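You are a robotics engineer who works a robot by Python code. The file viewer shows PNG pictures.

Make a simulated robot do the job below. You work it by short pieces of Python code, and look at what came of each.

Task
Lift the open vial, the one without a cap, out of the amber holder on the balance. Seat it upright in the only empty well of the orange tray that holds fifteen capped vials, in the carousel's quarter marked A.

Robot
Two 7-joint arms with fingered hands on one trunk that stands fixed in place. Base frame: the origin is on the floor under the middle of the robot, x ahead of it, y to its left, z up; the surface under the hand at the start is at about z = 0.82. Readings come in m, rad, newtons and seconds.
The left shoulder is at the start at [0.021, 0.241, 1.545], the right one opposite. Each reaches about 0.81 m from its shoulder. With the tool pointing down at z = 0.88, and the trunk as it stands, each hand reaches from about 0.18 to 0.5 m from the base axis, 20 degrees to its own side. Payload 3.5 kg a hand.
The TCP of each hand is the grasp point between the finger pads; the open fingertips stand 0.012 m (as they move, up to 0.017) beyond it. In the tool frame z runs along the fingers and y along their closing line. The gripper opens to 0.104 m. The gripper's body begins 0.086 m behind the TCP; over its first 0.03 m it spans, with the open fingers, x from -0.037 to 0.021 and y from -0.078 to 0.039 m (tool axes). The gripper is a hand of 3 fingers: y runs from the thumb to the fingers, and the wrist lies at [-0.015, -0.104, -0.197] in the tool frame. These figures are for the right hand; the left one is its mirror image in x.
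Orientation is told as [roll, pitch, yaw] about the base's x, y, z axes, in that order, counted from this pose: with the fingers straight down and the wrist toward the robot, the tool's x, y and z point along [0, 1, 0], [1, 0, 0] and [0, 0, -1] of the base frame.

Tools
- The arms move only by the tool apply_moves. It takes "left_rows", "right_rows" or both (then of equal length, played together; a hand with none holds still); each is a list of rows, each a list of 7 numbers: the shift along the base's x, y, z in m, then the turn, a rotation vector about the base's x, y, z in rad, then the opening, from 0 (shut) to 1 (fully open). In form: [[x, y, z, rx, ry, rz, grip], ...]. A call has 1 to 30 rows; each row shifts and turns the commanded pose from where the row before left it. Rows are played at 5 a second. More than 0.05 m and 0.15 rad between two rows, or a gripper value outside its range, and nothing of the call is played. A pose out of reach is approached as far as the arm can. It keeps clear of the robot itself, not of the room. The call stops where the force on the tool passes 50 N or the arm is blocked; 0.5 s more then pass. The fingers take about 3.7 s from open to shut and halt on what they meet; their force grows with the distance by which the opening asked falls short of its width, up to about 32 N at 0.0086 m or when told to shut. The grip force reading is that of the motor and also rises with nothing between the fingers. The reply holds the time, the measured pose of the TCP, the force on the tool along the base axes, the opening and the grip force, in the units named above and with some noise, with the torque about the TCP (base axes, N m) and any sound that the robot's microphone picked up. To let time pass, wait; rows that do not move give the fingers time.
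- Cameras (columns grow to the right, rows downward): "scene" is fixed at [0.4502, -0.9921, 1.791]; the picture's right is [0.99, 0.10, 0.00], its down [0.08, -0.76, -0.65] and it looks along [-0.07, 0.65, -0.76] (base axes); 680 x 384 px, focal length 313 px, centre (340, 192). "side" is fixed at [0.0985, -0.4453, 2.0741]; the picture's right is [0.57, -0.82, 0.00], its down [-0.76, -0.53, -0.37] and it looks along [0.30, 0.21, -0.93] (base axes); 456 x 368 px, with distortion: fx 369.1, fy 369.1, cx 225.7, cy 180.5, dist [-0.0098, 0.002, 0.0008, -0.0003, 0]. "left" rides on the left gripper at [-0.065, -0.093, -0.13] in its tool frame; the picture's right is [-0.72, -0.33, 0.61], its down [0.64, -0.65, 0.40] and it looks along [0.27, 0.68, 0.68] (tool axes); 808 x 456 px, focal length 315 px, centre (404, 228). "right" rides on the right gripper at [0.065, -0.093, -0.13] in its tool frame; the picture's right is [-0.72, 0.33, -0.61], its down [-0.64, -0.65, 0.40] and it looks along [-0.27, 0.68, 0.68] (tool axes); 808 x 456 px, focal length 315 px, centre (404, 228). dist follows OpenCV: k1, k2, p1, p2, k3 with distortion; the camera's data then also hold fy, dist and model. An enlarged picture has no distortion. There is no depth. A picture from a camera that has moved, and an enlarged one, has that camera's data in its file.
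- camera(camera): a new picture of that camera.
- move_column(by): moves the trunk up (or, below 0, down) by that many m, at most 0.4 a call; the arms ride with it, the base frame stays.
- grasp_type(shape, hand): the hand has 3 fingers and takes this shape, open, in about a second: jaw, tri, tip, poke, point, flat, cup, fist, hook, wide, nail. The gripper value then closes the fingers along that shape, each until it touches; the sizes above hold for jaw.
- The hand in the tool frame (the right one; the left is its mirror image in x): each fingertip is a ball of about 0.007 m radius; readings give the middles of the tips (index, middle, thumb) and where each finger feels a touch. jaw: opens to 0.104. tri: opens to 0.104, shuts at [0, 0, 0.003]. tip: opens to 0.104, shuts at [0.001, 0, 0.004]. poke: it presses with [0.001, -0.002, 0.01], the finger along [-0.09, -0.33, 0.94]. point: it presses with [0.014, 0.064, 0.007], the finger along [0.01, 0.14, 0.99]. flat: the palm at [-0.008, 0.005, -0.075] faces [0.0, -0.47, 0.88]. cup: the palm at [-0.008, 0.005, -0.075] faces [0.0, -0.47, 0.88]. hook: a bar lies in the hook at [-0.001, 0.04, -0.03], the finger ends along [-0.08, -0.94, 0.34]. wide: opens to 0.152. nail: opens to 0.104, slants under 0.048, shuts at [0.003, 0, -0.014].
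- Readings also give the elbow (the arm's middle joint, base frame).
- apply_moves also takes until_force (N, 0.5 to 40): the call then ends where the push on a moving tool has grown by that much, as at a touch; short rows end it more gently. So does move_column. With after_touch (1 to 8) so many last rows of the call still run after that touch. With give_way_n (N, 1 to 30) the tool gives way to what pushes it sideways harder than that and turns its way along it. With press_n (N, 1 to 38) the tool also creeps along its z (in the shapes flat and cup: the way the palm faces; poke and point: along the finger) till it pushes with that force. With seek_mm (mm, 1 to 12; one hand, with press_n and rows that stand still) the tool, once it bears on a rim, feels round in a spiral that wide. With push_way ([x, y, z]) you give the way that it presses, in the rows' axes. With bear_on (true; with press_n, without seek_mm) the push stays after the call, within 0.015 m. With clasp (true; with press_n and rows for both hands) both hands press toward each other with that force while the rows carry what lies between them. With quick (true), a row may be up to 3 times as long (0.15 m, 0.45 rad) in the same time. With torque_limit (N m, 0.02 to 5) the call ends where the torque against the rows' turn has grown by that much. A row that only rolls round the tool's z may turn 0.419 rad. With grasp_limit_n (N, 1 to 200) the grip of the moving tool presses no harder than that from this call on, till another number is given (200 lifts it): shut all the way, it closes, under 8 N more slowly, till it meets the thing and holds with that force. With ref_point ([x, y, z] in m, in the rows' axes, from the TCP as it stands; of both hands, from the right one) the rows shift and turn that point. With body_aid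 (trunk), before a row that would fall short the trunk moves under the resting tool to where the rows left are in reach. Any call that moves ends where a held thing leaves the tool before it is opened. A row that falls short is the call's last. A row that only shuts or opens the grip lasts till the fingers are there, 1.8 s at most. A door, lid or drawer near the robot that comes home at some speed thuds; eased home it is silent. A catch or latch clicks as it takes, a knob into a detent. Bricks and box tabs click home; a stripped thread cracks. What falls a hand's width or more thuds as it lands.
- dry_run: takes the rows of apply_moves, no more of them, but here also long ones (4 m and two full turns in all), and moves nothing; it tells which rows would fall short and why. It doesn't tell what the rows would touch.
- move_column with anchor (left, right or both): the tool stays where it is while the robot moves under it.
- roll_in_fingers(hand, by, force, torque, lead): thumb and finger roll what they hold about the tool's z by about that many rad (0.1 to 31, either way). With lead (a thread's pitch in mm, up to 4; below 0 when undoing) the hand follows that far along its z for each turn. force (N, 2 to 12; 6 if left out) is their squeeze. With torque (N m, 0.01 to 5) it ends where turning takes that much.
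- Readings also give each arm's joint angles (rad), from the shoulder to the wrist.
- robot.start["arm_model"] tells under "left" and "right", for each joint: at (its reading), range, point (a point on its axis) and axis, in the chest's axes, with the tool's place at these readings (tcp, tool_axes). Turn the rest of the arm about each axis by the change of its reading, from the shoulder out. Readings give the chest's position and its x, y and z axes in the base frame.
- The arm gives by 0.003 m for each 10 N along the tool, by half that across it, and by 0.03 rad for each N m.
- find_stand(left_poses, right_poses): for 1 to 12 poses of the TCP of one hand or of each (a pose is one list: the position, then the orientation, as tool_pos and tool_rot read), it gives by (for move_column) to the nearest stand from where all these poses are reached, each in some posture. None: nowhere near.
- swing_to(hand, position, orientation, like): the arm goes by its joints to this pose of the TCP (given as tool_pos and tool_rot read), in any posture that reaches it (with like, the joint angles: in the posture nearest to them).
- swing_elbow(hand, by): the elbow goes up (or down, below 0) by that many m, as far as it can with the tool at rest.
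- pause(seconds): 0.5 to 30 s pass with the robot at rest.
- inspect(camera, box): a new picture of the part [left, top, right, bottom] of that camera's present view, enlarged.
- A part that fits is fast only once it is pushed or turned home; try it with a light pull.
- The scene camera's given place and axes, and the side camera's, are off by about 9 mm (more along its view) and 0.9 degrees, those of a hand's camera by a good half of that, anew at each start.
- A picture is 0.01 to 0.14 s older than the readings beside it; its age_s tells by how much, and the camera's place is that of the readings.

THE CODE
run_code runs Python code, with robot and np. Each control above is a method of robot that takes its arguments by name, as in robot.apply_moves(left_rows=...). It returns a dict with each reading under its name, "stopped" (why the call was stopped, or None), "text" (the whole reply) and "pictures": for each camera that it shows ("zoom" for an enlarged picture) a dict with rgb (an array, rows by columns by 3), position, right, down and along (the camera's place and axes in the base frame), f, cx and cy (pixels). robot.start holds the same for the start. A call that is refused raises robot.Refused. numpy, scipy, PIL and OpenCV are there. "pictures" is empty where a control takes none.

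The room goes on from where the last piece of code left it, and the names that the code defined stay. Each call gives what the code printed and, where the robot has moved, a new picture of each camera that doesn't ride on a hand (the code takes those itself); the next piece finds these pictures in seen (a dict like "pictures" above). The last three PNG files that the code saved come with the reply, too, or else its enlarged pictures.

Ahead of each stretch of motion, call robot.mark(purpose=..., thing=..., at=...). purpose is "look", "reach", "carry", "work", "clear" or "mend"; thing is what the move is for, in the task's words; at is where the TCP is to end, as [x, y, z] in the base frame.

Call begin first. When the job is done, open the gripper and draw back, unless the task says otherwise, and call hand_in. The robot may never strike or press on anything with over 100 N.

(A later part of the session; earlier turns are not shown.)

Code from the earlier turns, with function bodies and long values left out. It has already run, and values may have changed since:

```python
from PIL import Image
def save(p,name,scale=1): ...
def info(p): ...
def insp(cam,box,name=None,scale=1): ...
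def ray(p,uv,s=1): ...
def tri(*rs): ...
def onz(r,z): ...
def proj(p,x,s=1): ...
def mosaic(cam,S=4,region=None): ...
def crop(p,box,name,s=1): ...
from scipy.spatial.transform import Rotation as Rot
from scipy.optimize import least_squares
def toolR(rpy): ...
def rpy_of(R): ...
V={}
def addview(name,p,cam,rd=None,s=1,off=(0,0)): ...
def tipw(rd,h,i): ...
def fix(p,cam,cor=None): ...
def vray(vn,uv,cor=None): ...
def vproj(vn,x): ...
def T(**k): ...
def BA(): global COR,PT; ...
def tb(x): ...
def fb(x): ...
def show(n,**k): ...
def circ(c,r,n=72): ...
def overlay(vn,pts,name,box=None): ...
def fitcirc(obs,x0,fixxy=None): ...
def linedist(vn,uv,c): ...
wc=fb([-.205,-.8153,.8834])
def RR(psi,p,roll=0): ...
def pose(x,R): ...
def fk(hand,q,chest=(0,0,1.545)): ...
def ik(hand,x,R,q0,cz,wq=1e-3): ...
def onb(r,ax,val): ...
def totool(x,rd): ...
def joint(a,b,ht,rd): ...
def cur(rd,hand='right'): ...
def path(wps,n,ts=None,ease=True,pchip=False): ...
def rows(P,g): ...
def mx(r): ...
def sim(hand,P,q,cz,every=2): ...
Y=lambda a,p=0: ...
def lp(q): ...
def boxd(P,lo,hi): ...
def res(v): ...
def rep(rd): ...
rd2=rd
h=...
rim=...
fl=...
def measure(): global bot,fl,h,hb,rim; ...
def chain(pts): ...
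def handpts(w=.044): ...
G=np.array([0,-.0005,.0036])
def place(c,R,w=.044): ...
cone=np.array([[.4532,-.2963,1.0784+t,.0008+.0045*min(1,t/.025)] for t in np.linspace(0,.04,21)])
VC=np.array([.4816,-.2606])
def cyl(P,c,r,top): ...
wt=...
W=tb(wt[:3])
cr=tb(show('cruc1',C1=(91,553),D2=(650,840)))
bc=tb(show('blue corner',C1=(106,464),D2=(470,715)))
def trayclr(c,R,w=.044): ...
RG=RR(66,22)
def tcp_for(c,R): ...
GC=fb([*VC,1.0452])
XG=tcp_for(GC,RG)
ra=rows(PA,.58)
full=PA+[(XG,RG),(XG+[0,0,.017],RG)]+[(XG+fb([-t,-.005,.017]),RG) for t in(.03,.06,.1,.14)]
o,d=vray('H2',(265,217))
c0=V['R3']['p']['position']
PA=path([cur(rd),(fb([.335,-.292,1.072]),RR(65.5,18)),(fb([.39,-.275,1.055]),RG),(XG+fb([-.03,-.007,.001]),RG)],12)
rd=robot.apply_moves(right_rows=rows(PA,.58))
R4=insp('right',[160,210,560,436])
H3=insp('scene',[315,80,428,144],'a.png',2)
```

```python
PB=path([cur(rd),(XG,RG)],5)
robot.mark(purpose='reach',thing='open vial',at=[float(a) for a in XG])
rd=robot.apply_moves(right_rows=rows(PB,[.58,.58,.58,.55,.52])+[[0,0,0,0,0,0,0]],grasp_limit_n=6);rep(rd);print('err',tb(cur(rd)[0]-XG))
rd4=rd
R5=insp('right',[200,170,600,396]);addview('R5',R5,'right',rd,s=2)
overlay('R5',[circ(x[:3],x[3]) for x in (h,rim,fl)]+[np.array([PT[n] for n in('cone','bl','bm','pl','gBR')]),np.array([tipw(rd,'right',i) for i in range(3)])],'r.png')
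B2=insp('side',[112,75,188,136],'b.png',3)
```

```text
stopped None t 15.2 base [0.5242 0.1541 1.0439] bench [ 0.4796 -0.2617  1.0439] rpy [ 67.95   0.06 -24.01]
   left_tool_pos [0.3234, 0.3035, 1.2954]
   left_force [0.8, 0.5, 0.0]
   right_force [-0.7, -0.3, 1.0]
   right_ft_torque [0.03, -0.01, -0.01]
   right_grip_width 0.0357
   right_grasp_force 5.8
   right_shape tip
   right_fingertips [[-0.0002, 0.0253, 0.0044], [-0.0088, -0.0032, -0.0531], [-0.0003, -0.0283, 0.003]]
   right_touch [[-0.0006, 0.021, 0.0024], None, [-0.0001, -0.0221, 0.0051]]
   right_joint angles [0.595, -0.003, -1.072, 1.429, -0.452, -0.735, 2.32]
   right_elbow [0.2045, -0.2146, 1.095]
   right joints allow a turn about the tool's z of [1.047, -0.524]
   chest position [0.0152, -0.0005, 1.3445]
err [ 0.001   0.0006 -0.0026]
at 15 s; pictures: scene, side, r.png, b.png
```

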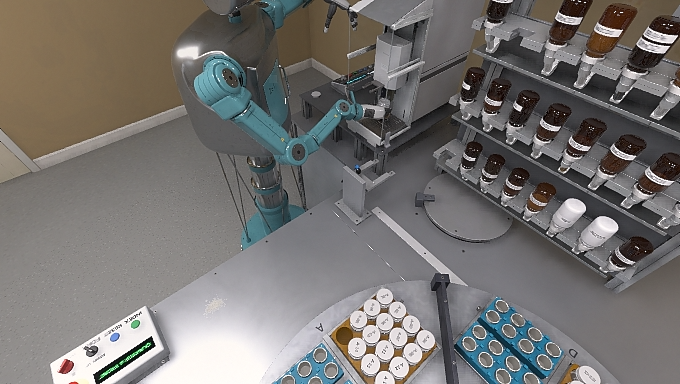

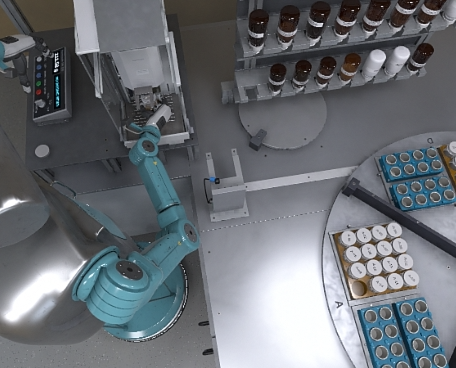

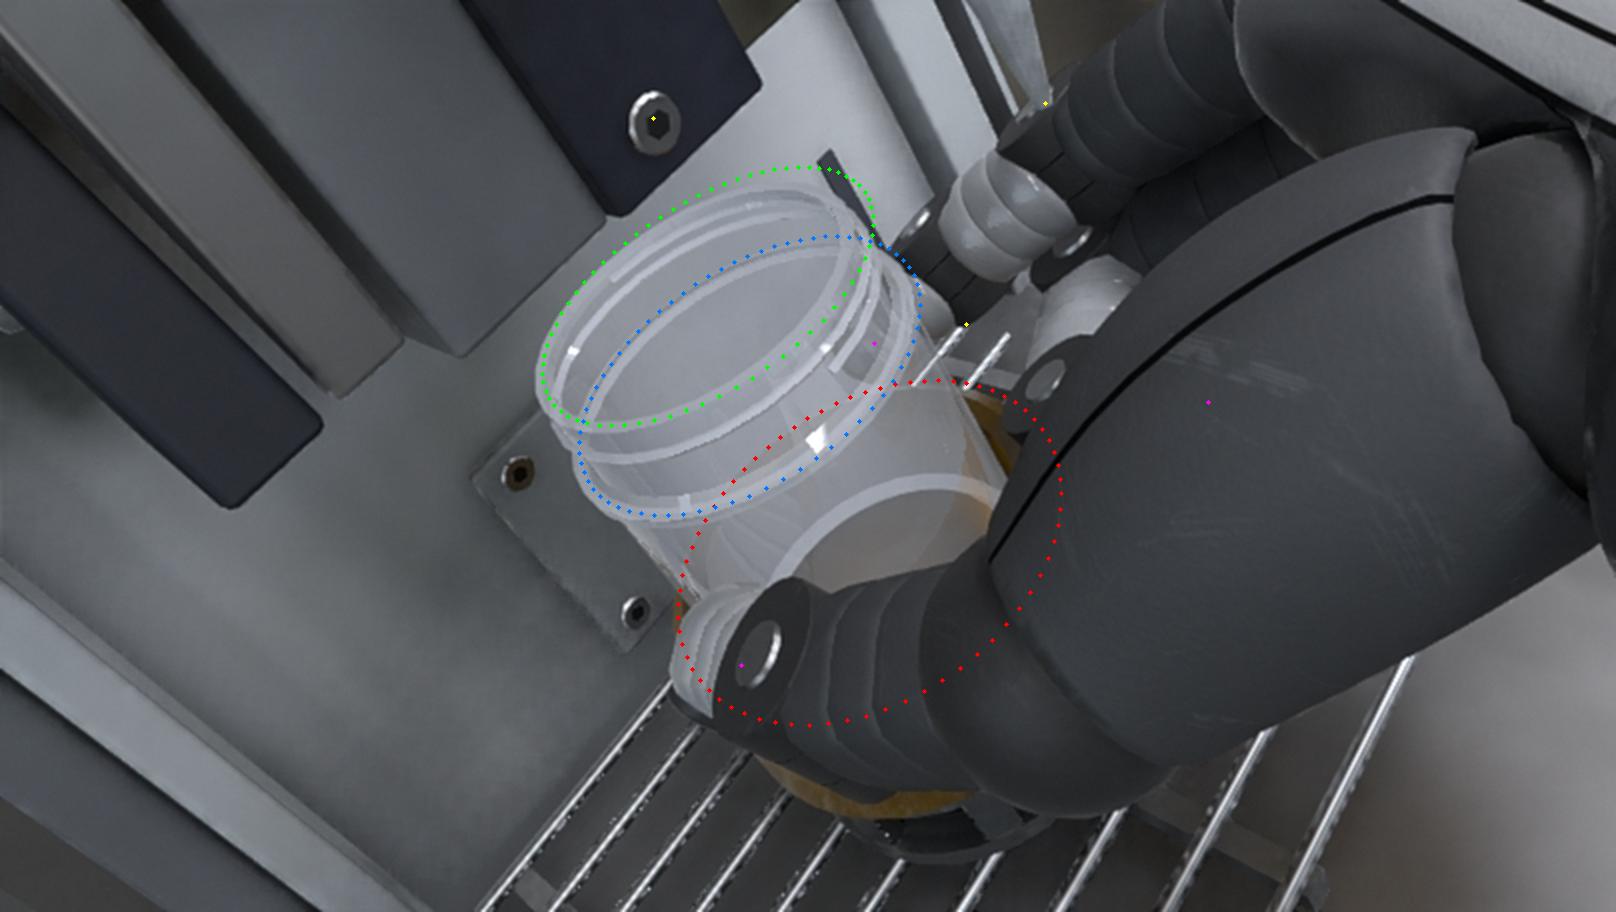

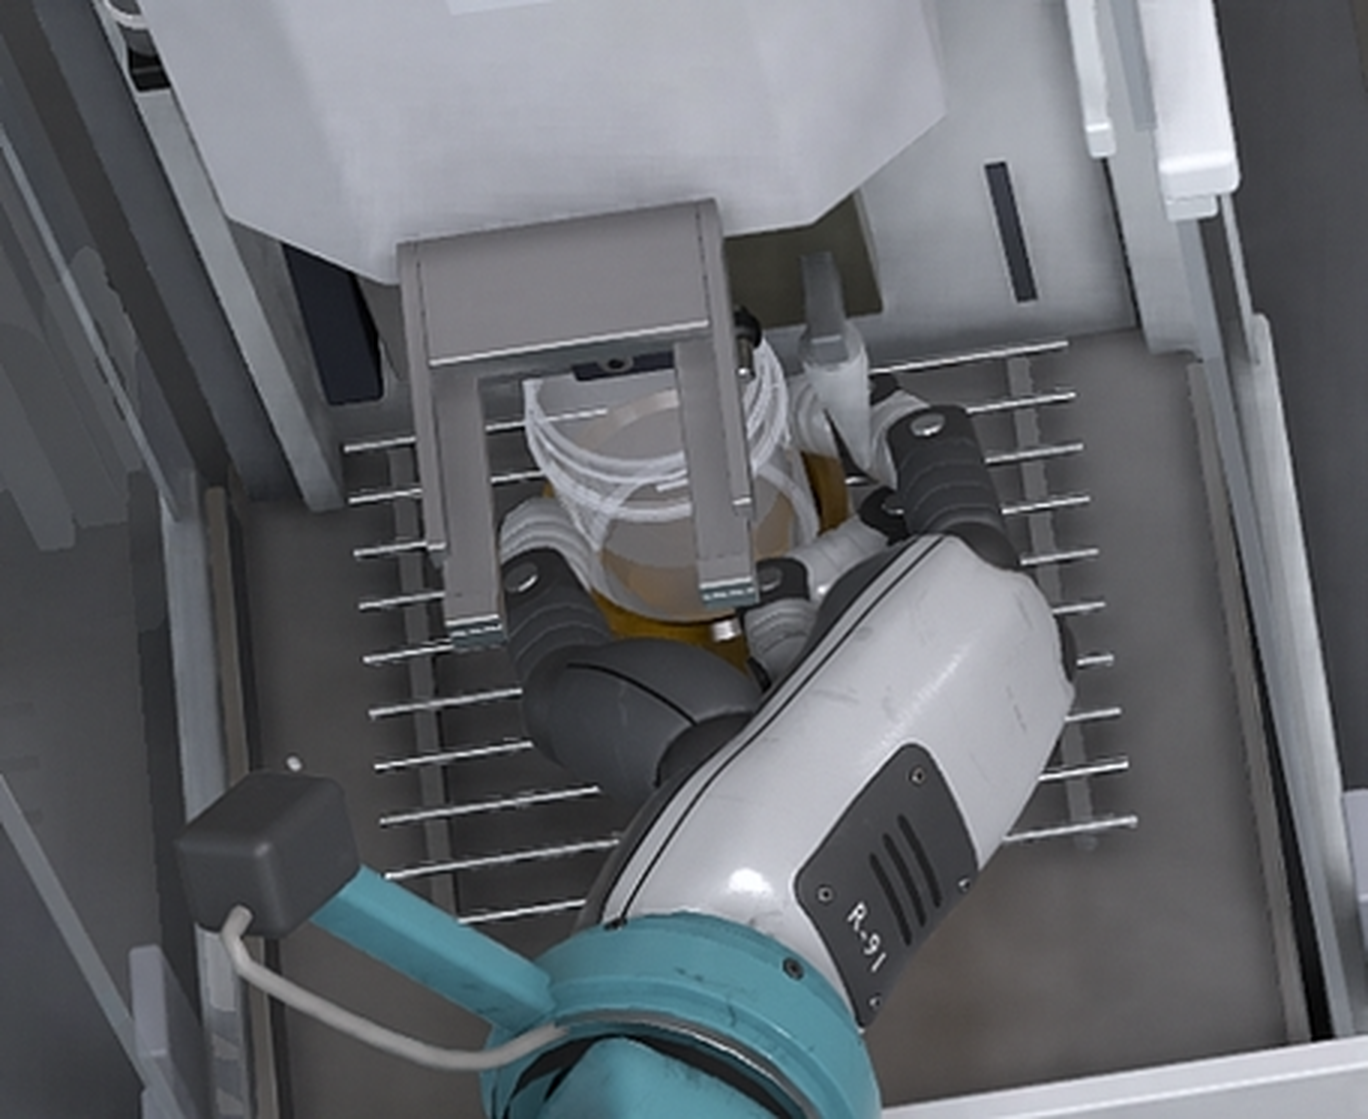

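```python
x4=cur(rd4)[0]
robot.mark(purpose='carry',thing='open vial',at=[float(a) for a in x4+[0,0,.017]])
rd=robot.apply_moves(right_rows=[[0,0,d,0,0,0,0] for d in(.003,.005,.005,.004)],until_force=5);rep(rd);print('moved',tb(cur(rd)[0]-x4))
rd5=rd;dv=cur(rd)[0]-x4
R6=insp('right',[200,170,600,396]);addview('R6',R6,'right',rd,s=2)
overlay('R6',[circ(h[:3],h[3])]+[circ(x[:3]+dv,x[3]) for x in (rim,fl)]+[np.array([PT[n] for n in('cone','bl','bm','pl','gBR')])],'r.png')
A4=insp('scene',[360,85,410,125]);addview('A4c',A4,'scene',s=5,off=(1200,200))
Image.fromarray(A4['rgb']).crop((240,20,440,330)).resize((1000,1550),Image.LANCZOS).save('a.png')
L5=insp('left',[560,115,695,200],'l.png',2);addview('L5',L5,'left',rd,s=2)
```

```text
stopped None t 16.4 base [0.5237 0.1522 1.0612] bench [ 0.4779 -0.2627  1.0612] rpy [ 67.9    0.06 -24.01]
   left_tool_pos [0.3234, 0.3034, 1.2954]
   left_force [0.2, 0.6, -0.2]
   right_force [-0.8, 0.1, 0.5]
   right_ft_torque [0.02, 0.01, -0.01]
   right_grip_width 0.0359
   right_grasp_force 6.5
   right_shape tip
   right_fingertips [[-0.0002, 0.0253, 0.0044], [-0.0094, -0.0021, -0.0592], [-0.0003, -0.0283, 0.003]]
   right_touch [[-0.0013, 0.0203, 0.003], None, [-0.0009, -0.0215, 0.0051]]
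   right_joint angles [0.611, 0.005, -1.065, 1.482, -0.401, -0.782, 2.276]
   right_elbow [0.2085, -0.2181, 1.0947]
   right joints allow a turn about the tool's z of [1.047, -0.698]
   chest position [0.0153, -0.0005, 1.3445]
moved [-0.0017 -0.001   0.0173]
at 16 s; pictures: scene, side, r.png, a.png, l.png
```

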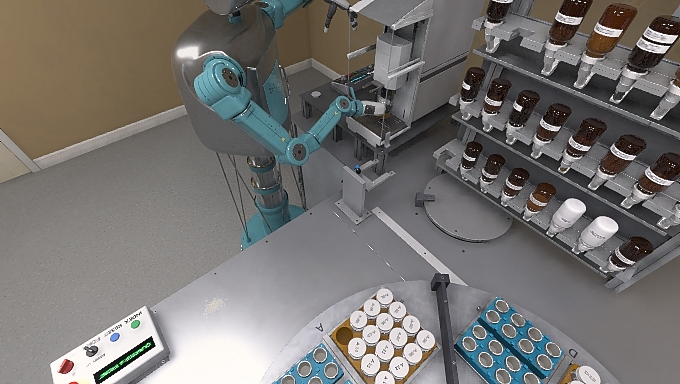

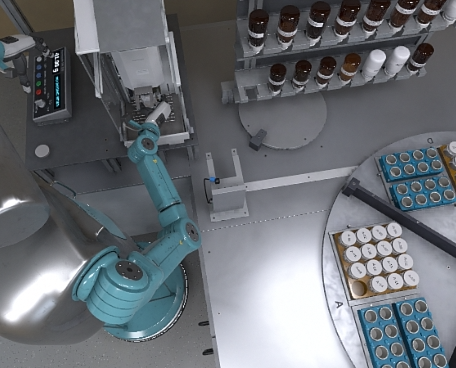

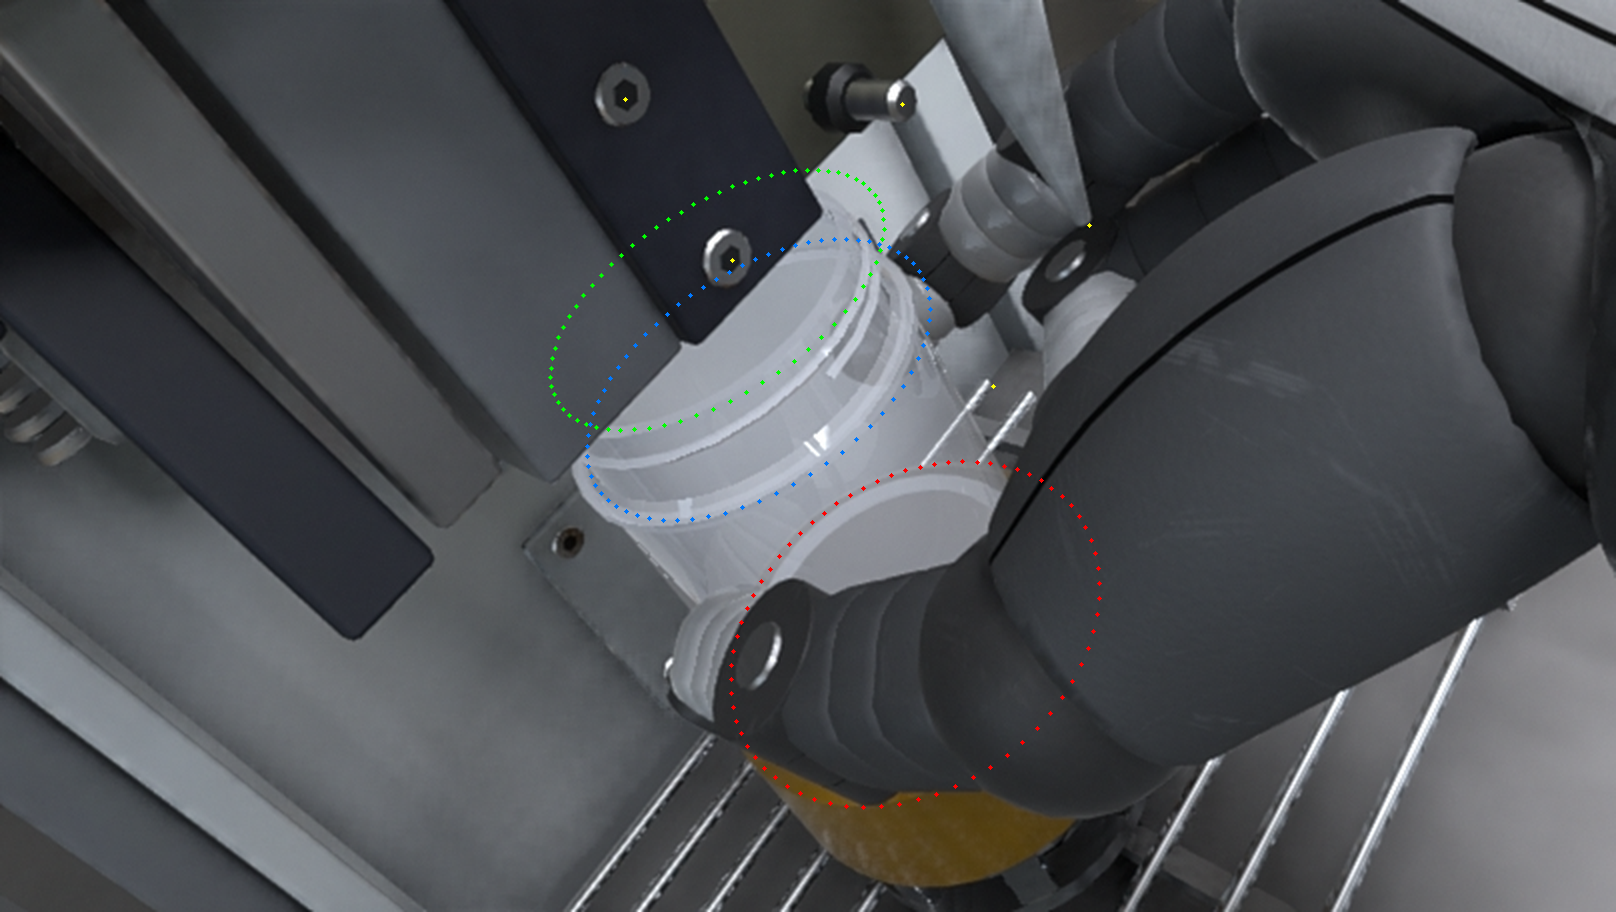

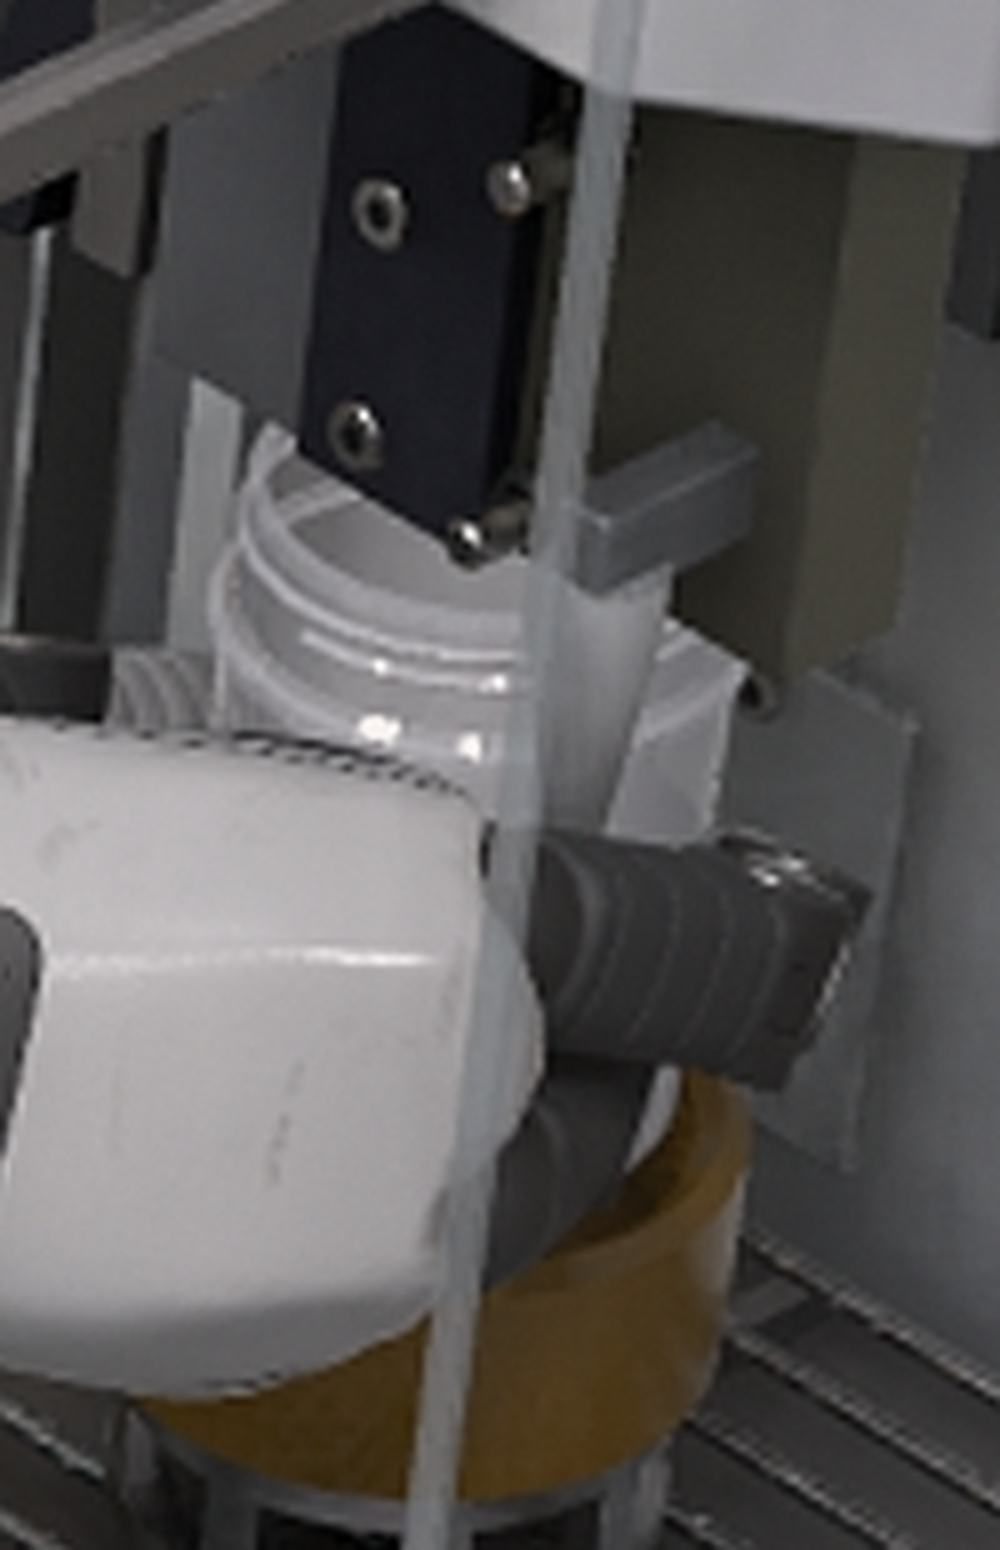

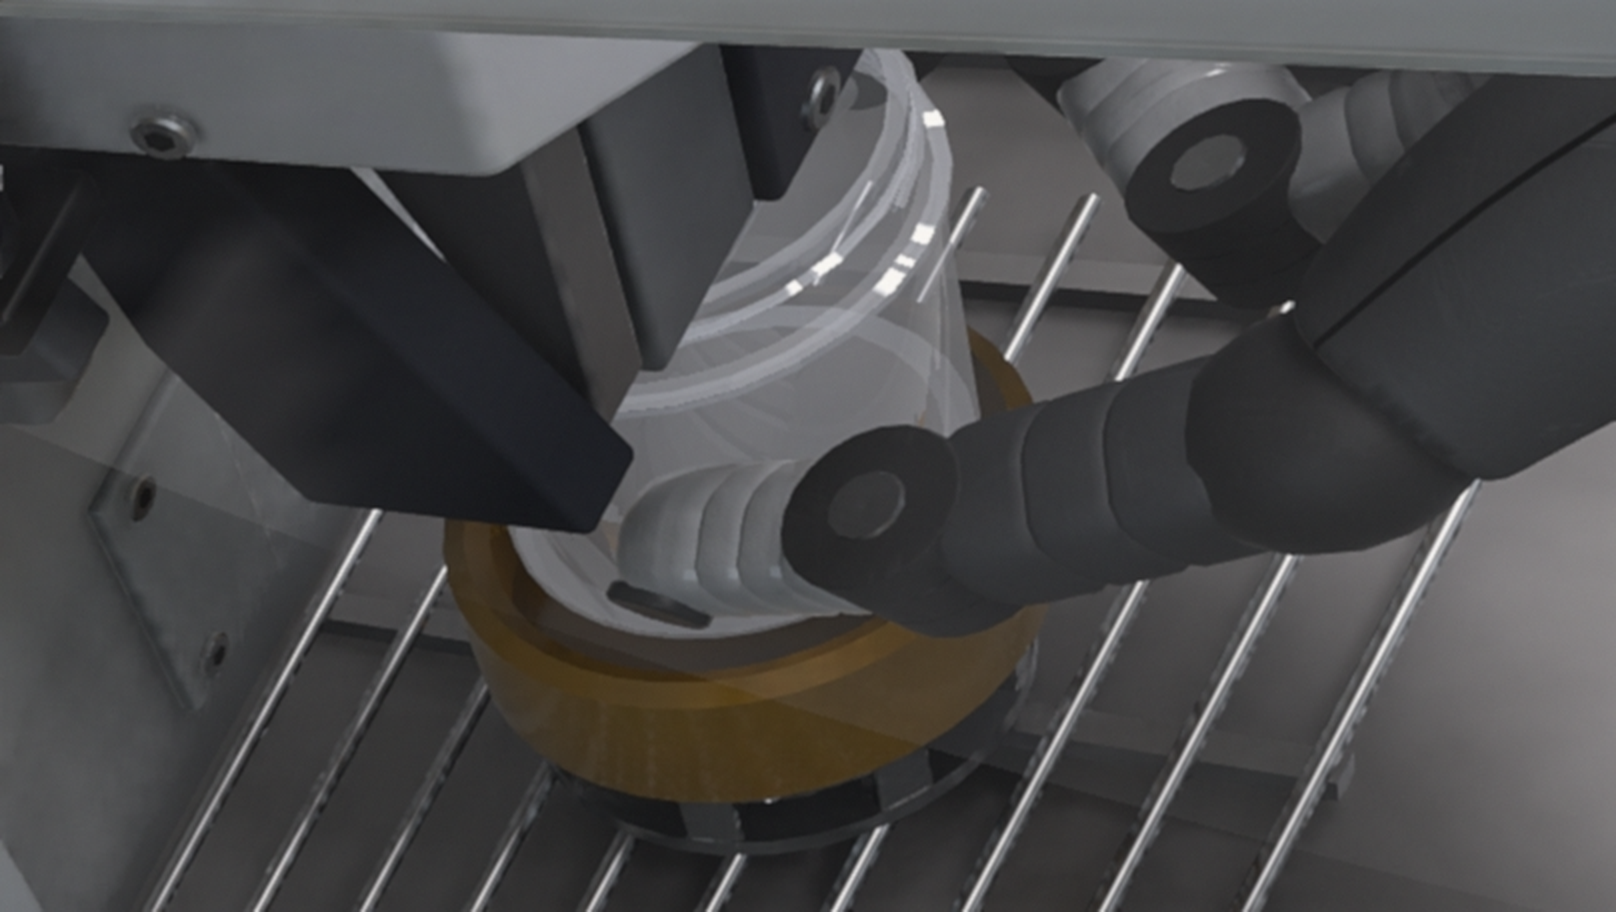

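```python
def fitR(obs,x0,r,xy=None,wxy=1):
    def res(x):
        o=[np.linalg.norm(onz(vray(vn,uv),x[2])[:2]-x[:2])-r for vn,L in obs.items() for uv in L]
        if xy is not None: o+=list(wxy*(x[:2]-xy[:2]))
        return o
    s=least_squares(res,x0,x_scale=.01);print(tb(s.x),np.abs(s.fun).max().round(4));return s.x
fitR({'L5':[(444,540),(470,620),(560,685),(680,708),(800,695),(900,660),(1030,400),(970,325)]},h[:3],.0284,h,.3)
fitR({'L5':[(510,530),(545,590),(610,628),(700,640),(800,628),(860,613)]},h[:3],.0222,fb([.4800,-.2612,1]),1)
fitR({'L5':[(510,530),(545,590),(610,628),(700,640),(800,628),(860,613),(800,305),(900,325),(970,390)],'R6':[(770,575),(830,510),(900,478),(960,476),(1000,492)]},h[:3],.022)
for n,a,b in [('mDIP',(1207,161),None),('tIP',(866,505),(760,655))]:
    if b: x,e=T(L5=a,R6=b);print(n,totool(x,rd),e)
    else:
        o,d=vray('L5',a);o,d=totool(o,rd),d@cur(rd)[1];print(n,o+d*(-.003-o[0])/d[0])
print('cone in tool',totool(PT['cone'],rd))
x5,R5_=cur(rd)
for t in np.arange(0,.056,.005):
    dw=-.003*min(1,t/.015)
    P,r=place(x5+R5_@G+fb([-t,dw,0]),R5_,.039);c=tb(x5+R5_@G)+[-t,dw,0]
    print(round(t,3),'finger-cone',(np.linalg.norm(P[:,None]-cone[None,:,:3],axis=2)-r[:,None]-cone[None,:,3]).min().round(4),'vial-cone',(np.linalg.norm(c[:2]-cone[0,:2])-.026).round(4))
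```

```text
[ 0.4813 -0.2608  1.0319] 0.0008
[ 0.4799 -0.2612  1.0358] 0.0009
[ 0.4787 -0.2591  1.039 ] 0.0009
mDIP [-0.003   0.0015 -0.0417]
tIP [ 0.0112 -0.0374 -0.0193] [0.0006, 0.0006]
cone in tool [ 0.0028  0.0225 -0.039 ]
0.0 finger-cone 0.0056 vial-cone 0.0188
0.005 finger-cone 0.0063 vial-cone 0.0151
0.01 finger-cone 0.0076 vial-cone 0.0117
0.015 finger-cone 0.0061 vial-cone 0.0087
0.02 finger-cone 0.0044 vial-cone 0.0072
0.025 finger-cone 0.0037 vial-cone 0.0064
0.03 finger-cone 0.004 vial-cone 0.0064
0.035 finger-cone 0.0054 vial-cone 0.0071
0.04 finger-cone 0.0078 vial-cone 0.0085
0.045 finger-cone 0.0108 vial-cone 0.0106
0.05 finger-cone 0.0143 vial-cone 0.0132
0.055 finger-cone 0.018 vial-cone 0.0163
at 16 s; pictures: none, as the robot has not moved
```

```python
ts_=np.array([0,.004,.010,.016,.022,.028,.034,.040,.047,.055])
PO=[(x5+fb([-t,-.003*min(1,t/.015),0]),R5_) for t in ts_]
RT=RR(-3,22)
def carry(start):
    return path([start,(fb([.36,-.276,1.072]),RR(67,22)),(fb([.305,-.33,1.09]),RR(67,22)),(fb([.24,-.46,1.105]),RR(58,22)),(fb([.05,-.68,1.10]),RR(30,22)),(tcp_for([*wt[:2],1.07],RT),RT)],26)
PC=carry(PO[-1]);print(mx(rows(PC,0)))
for x,R in PC[:12]:
    P,r=place(x+R@G,R,.04);c=tb(x+R@G);print(tb(x).round(3),'glassR',(boxd(P,[.36,-.372,.9],[.55,-.358,1.4])-r).min().round(3),(boxd(c,[.36,-.372,.9],[.55,-.358,1.4])-.024).round(3))
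print(robot.dry_run(right_rows=rows([PO[0]]+PC,0))['text'])
q=sim('right',PC,rd['right_joint angles'],1.345,3)
sim('right',path([(tcp_for([*wt[:2],.97],RT),RT),(tcp_for([*wt[:2],.906],RT),RT),(tcp_for([*wt[:2],.893],RR(-3,38)),RR(-3,38))],6),q,1.245,1)
```

```text
(np.float64(0.0441), np.float64(0.076))
[ 0.423 -0.266  1.061] glassR 0.026 0.07
[ 0.407 -0.266  1.064] glassR 0.029 0.069
[ 0.386 -0.268  1.067] glassR 0.028 0.067
[ 0.362 -0.275  1.072] glassR 0.023 0.061
[ 0.337 -0.291  1.078] glassR 0.026 0.047
[ 0.314 -0.317  1.087] glassR 0.029 0.037
[ 0.293 -0.348  1.094] glassR 0.046 0.041
[ 0.276 -0.382  1.099] glassR 0.072 0.058
[ 0.259 -0.418  1.103] glassR 0.1 0.083
[ 0.243 -0.454  1.105] glassR 0.125 0.116
[ 0.223 -0.491  1.106] glassR 0.158 0.154
[ 0.201 -0.527  1.106] glassR 0.196 0.195
every row is in reach
right fingertips at the last pose, as now bent (base frame): [[0.431, -0.747, 1.072], [0.371, -0.717, 1.087], [0.433, -0.694, 1.072]]
0 0.0 [ 0.51  0.16 -1.08  1.68 -0.38 -0.82  2.28] tcp [ 0.423 -0.266  1.061] elb [-0.06 -0.31  1.09] wr [ 0.21 -0.23  1.12]
3 0.0 [ 0.42  0.34 -1.05  1.94 -0.33 -0.86  2.23] tcp [ 0.362 -0.275  1.072] elb [-0.12 -0.33  1.08] wr [ 0.15 -0.25  1.13]
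6 0.0 [ 0.37  0.64 -0.9   2.13 -0.14 -0.78  2.2 ] tcp [ 0.293 -0.348  1.094] elb [-0.19 -0.38  1.11] wr [ 0.08 -0.32  1.15]
9 0.0 [ 0.32  0.85 -0.72  2.11 -0.03 -0.67  2.26] tcp [ 0.243 -0.454  1.105] elb [-0.25 -0.4   1.15] wr [ 0.03 -0.4   1.16]
12 0.0 [ 0.18  1.   -0.5   2.02 -0.02 -0.59  2.38] tcp [ 0.174 -0.562  1.106] elb [-0.29 -0.4   1.18] wr [-0.02 -0.46  1.17]
15 0.0 [-0.05  1.09 -0.21  1.89 -0.05 -0.51  2.51] tcp [ 0.082 -0.655  1.102] elb [-0.33 -0.39  1.2 ] wr [-0.08 -0.52  1.16]
18 0.0 [-0.28  1.1   0.06  1.76 -0.1  -0.47  2.6 ] tcp [-0.018 -0.724  1.094] elb [-0.35 -0.37  1.21] wr [-0.15 -0.55  1.15]
21 0.0 [-0.37  1.05  0.22  1.61 -0.12 -0.46  2.64] tcp [-0.109 -0.771  1.083] elb [-0.36 -0.35  1.2 ] wr [-0.2  -0.58  1.14]
24 0.0 [-0.37  1.03  0.29  1.47 -0.14 -0.44  2.65] tcp [-0.179 -0.802  1.075] elb [-0.36 -0.35  1.2 ] wr [-0.24 -0.6   1.13]
26 0.0 [-0.35  1.02  0.3   1.4  -0.15 -0.43  2.66] tcp [-0.208 -0.815  1.071] elb [-0.36 -0.35  1.19] wr [-0.26 -0.6   1.13]
0 0.0 [-0.35  1.02  0.3   1.4  -0.15 -0.43  2.66] tcp [-0.208 -0.815  0.971] elb [-0.36 -0.35  1.09] wr [-0.26 -0.6   1.03]
1 0.0 [-0.3   0.96  0.28  1.35 -0.24 -0.39  2.69] tcp [-0.208 -0.815  0.958] elb [-0.35 -0.35  1.08] wr [-0.26 -0.6   1.01]
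2 0.0 [-0.22  0.87  0.3   1.27 -0.35 -0.3   2.69] tcp [-0.208 -0.815  0.937] elb [-0.33 -0.34  1.05] wr [-0.26 -0.6   0.99]
3 0.0 [-0.18  0.84  0.26  1.2  -0.46 -0.27  2.77] tcp [-0.208 -0.815  0.916] elb [-0.32 -0.34  1.05] wr [-0.26 -0.6   0.97]
4 0.0 [-0.18  0.91  0.17  1.19 -0.31 -0.33  2.67] tcp [-0.208 -0.815  0.902] elb [-0.33 -0.35  1.06] wr [-0.25 -0.61  0.97]
5 0.0 [-0.17  1.05  0.01  1.22 -0.08 -0.44  2.59] tcp [-0.207 -0.815  0.897] elb [-0.34 -0.37  1.09] wr [-0.25 -0.61  0.99]
6 0.0 [-0.14  1.12 -0.07  1.23  0.07 -0.51  2.48] tcp [-0.207 -0.815  0.895] elb [-0.34 -0.38  1.11] wr [-0.24 -0.62  1.  ]
at 16 s; pictures: scene, side
```

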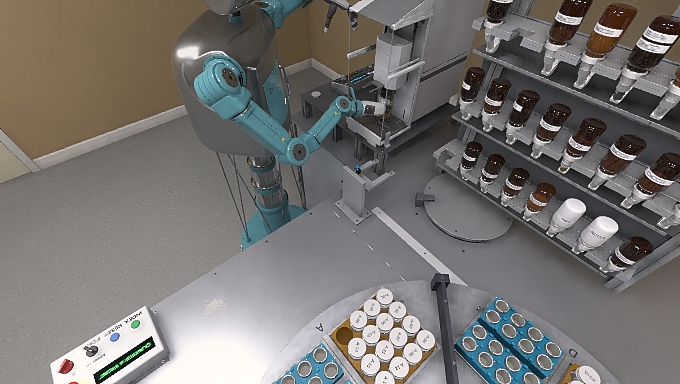

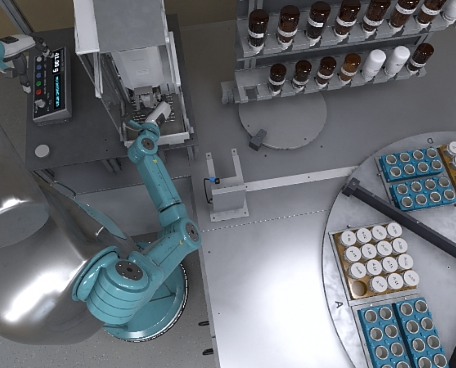

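```python
C2=insp('scene',[285,310,398,374],'c.png',2);addview('C2',C2,'scene',s=2)
robot.mark(purpose='carry',thing='open vial',at=[float(a) for a in PO[-1][0]])
rd=robot.apply_moves(right_rows=rows(PO,0),until_force=3.5);rep(rd);print('err',tb(cur(rd)[0]-PO[-1][0]))
rd6=rd
R7=insp('right',[200,170,600,396],'r.png',2);addview('R7',R7,'right',rd,s=2)
L6=insp('left',[580,110,760,212],'l.png',2);addview('L6',L6,'left',rd,s=2)
```

```text
stopped None t 19.0 base [0.4859 0.1127 1.0633] bench [ 0.4233 -0.2639  1.0633] rpy [ 67.95   0.   -24.01]
   left_tool_pos [0.3233, 0.3034, 1.2954]
   left_force [-1.4, -0.2, -0.4]
   right_force [0.6, -0.5, 0.3]
   right_ft_torque [0.0, 0.01, -0.02]
   right_grip_width 0.0359
   right_grasp_force 6.4
   right_shape tip
   right_fingertips [[-0.0002, 0.0253, 0.0044], [-0.0094, -0.0021, -0.0592], [-0.0003, -0.0283, 0.003]]
   right_touch [[-0.0016, 0.02, 0.0028], None, [-0.0004, -0.0219, 0.0053]]
   right_joint angles [0.518, 0.155, -1.073, 1.728, -0.398, -0.852, 2.257]
   right_elbow [0.1859, -0.2606, 1.0858]
   right joints allow a turn about the tool's z of [1.396, -0.698]
   chest position [0.0152, -0.0006, 1.3446]
err [0.0003 0.0018 0.0021]
at 19 s; pictures: scene, side, c.png, r.png, l.png
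```

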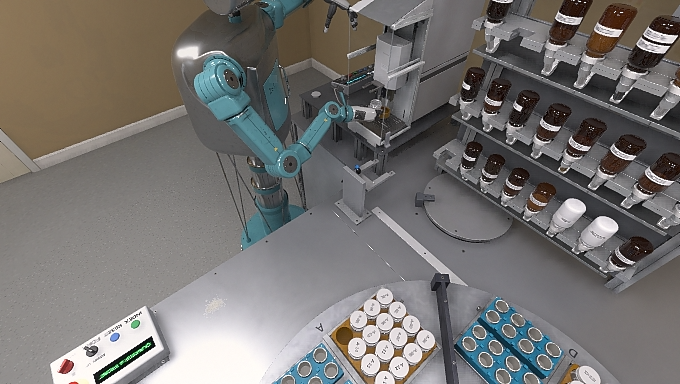

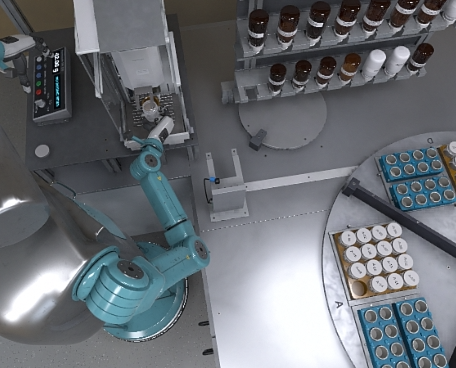

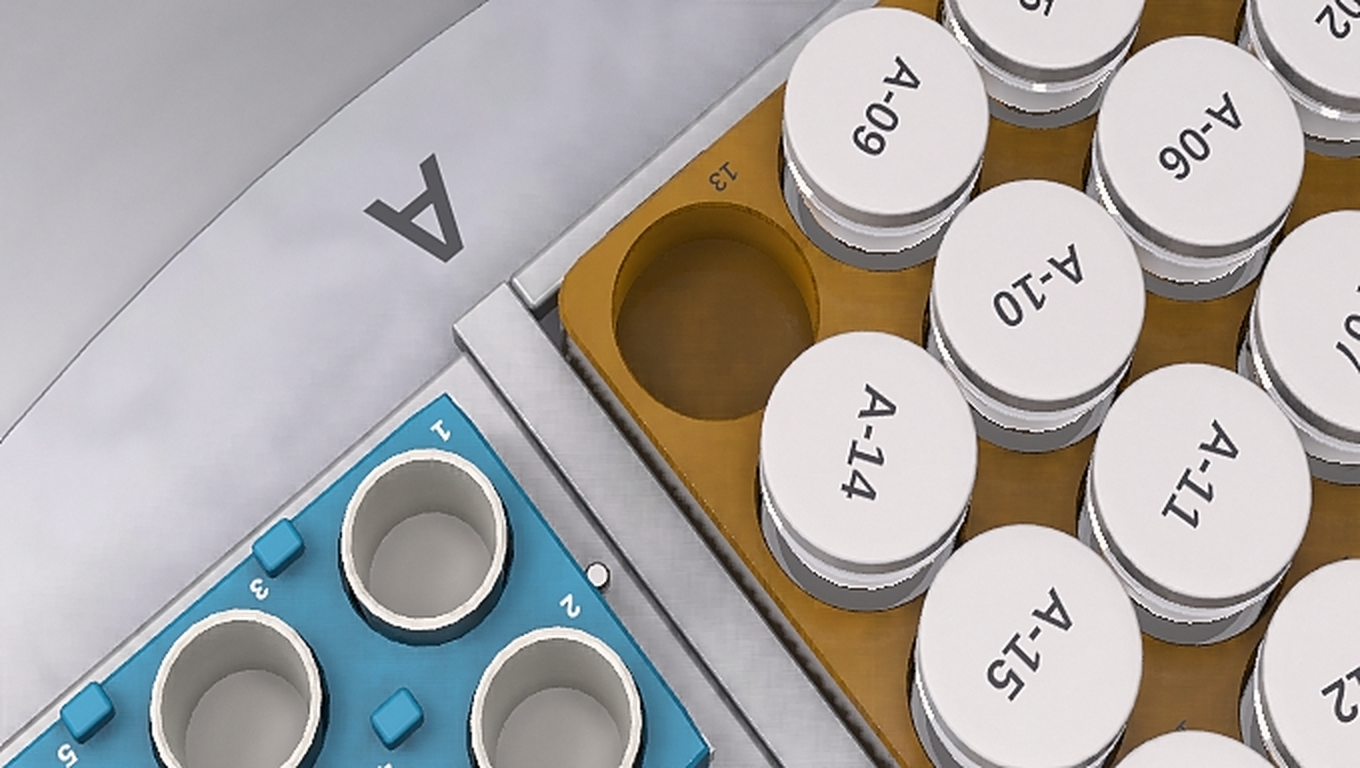

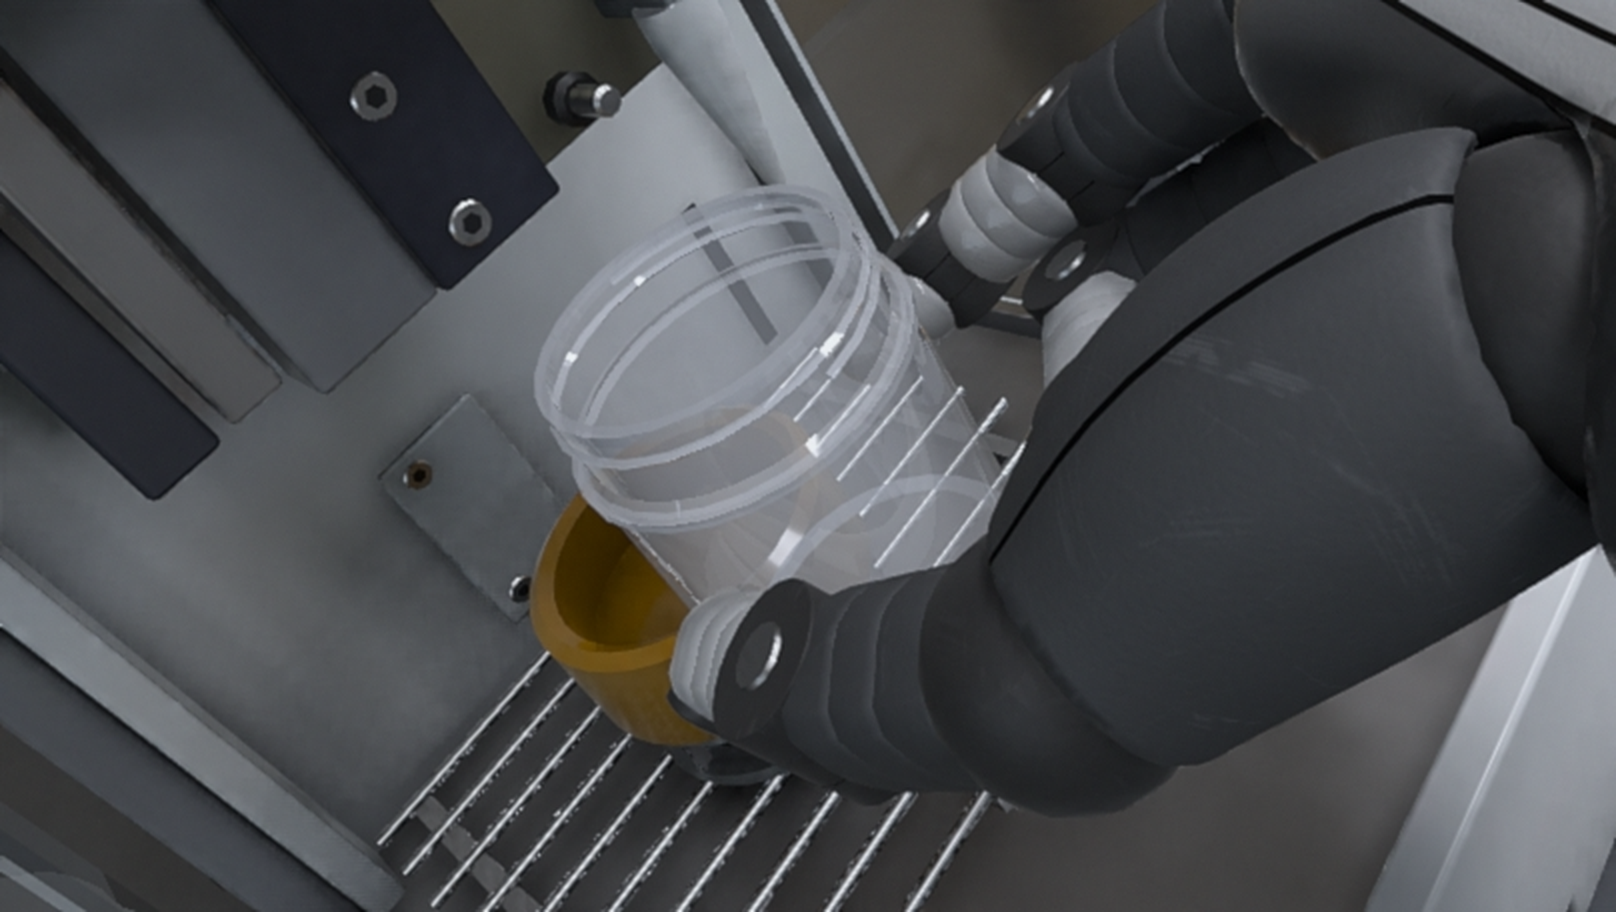

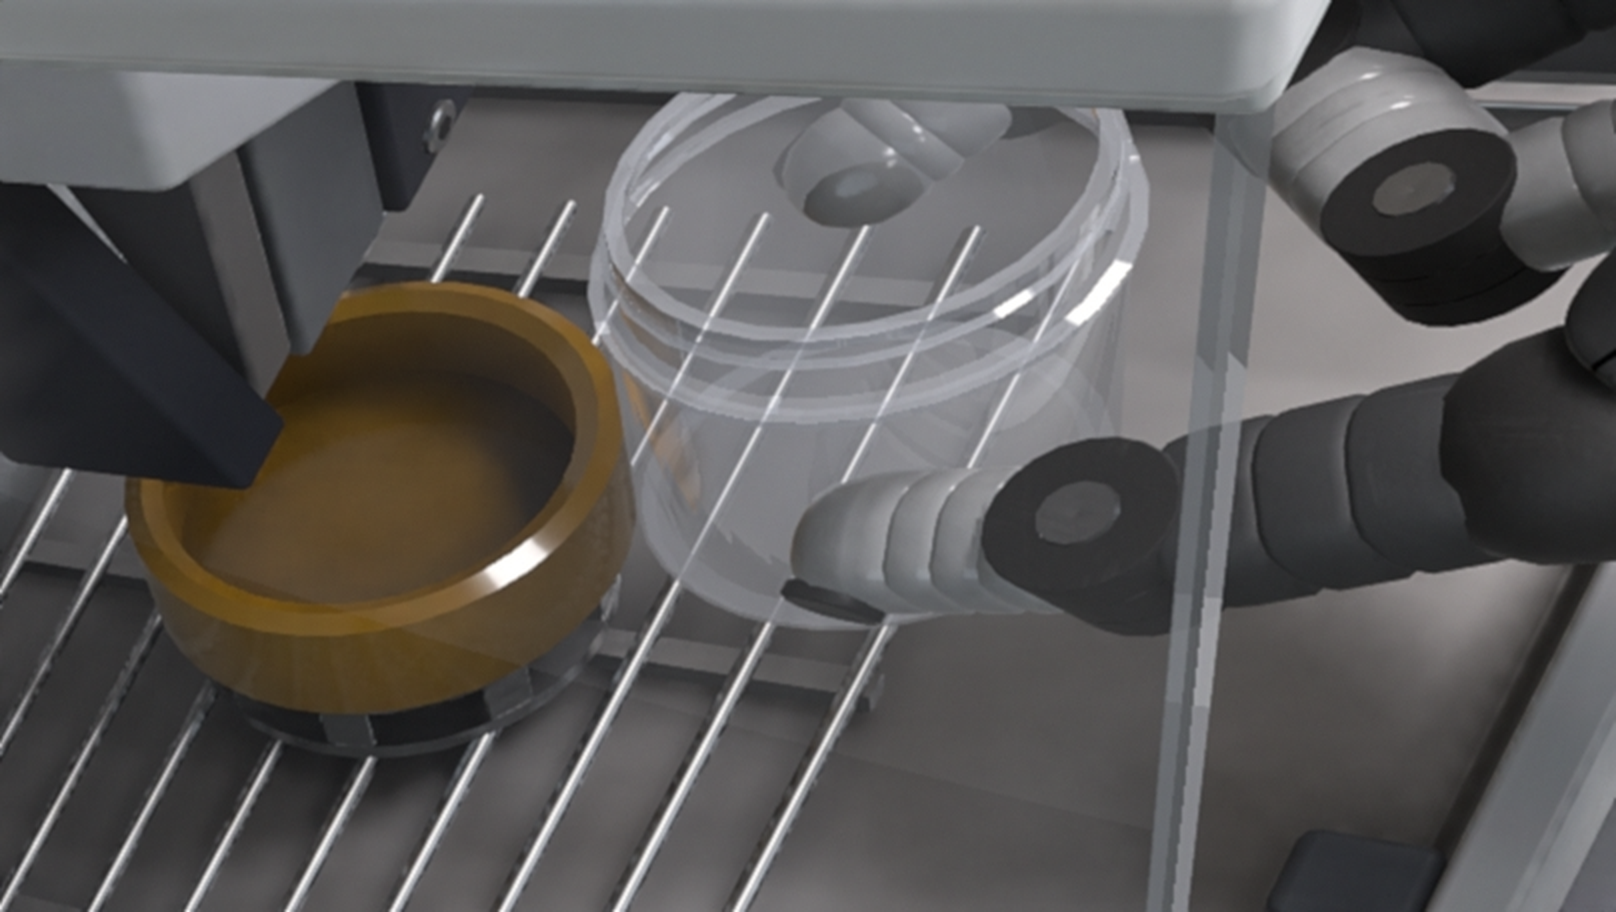

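```python
def ontoolx(vn,uv,x,rd):
    o,d=vray(vn,uv);o,d=totool(o,rd),d@cur(rd)[1];return o+d*(x-o[0])/d[0]
for x in(-.002,-.004): print('mDIP',ontoolx('L6',(1413,188),x,rd),'mPIP',ontoolx('R7',(1066,260),x,rd),'old PIP',ontoolx('R3',(933,450),x,rd2))
print('iDIP',ontoolx('R7',(918,222),.009,rd),'iPIP',ontoolx('R7',(1036,103),.0125,rd))
show('1',C2=(441,431),D2=(501,752));show('2',C2=(570,606),D2=(763,702));bc=tb(show('corner',C2=(446,394),D2=(470,715)));cr=tb(show('cru',C2=(425,540),D2=(650,840)));show('13',C2=(723,177),D2=(284,237))
wt=fitcirc({'C2':[(612,308),(640,235),(715,201),(780,228),(819,308),(640,385),(720,420)],'D2':[(298,325),(330,235),(425,193),(525,235),(578,345),(545,440),(452,480),(350,437)]},[*wc,.023]);W=tb(wt[:3])
wb=fitcirc({'C2':[(622,315),(660,258),(718,238),(775,258),(812,315)],'D2':[(400,220),(470,255),(520,340),(515,420)]},[*wc[:2],.86,.023],wt)
# vial in the hand
Vobs=dict(rim={'R7':[(535,385),(560,320),(620,255),(700,207),(780,184),(835,197),(857,240),(835,305),(770,375),(690,422),(610,439),(555,425)],'L6':[(605,220),(620,160),(670,100),(630,280),(700,328),(790,342),(900,325),(1020,270),(1100,195),(1120,135)]},
 bot={'L6':[(634,490),(660,560),(720,607),(810,629),(900,623),(1100,400),(1040,350),(940,325)]})
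def fitvial(Vobs,c0,tilt0=(0,0),wt_=.01):
    def fr(x): return x[:3],Rot.from_rotvec([x[3],x[4],0]).as_matrix()
    def res(x):
        c,R=fr(x);r=[]
        for k,(z,rad) in dict(rim=(.060,.0212),bot=(0.0005,.0221),fl=(.047,.0234)).items():
            for vn,L in Vobs.get(k,{}).items():
                for uv in L:
                    o,d=vray(vn,uv);r.append(np.linalg.norm(onz(((o-c)@R,d@R),z)[:2])-rad)
        return r+[wt_*(x[3]-tilt0[0]),wt_*(x[4]-tilt0[1])]
    s=least_squares(res,[*c0,0,0],x_scale=.01);c,R=fr(s.x);print('foot',c,tb(c),'axis',R[:,2],np.abs(s.fun).max().round(4));return c,R[:,2]
c,ax=fitvial(Vobs,cur(rd)[0]+[0,0,-.027]);print('in tool',totool(c,rd),ax@cur(rd)[1],'nominal',totool(fb([*VC,1.0175]),rd4),cur(rd4)[1][2])
```

```text
mDIP [-0.002   0.0013 -0.0421] mPIP [-0.002   0.0236 -0.033 ] old PIP [-0.002   0.0306 -0.0318]
mDIP [-0.004   0.0029 -0.0415] mPIP [-0.004   0.0271 -0.0302] old PIP [-0.004   0.0344 -0.0291]
iDIP [ 0.009   0.0323 -0.0131] iPIP [ 0.0125  0.0369 -0.0372]
1 [-0.2719 -0.8009  0.9005] [0.0002, 0.0002]
2 [-0.2719 -0.8469  0.9006] [0.0002, 0.0002]
corner [-0.266  -0.7964  0.9033] [0.001, 0.001]
cru [-0.2892 -0.8182  0.9088] [0.0002, 0.0002]
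13 [-0.1842 -0.7953  0.8844] [0.0004, 0.0004]
[-0.2048 -0.8169  0.8844] 0.0241 0.0007
[-0.2047 -0.8169  0.8599] 0.0232 0.0004
foot [0.491  0.1147 1.0329] [ 0.4283 -0.2661  1.0329] axis [-0.0251  0.0135  0.9996] 0.0017
in tool [-0.0267  0.0039  0.015 ] [ 0.9273 -0.0284 -0.3733] nominal [-0.0236 -0.0003  0.012 ] [ 0.9269 -0.001  -0.3754]
at 19 s; pictures: none, as the robot has not moved
```

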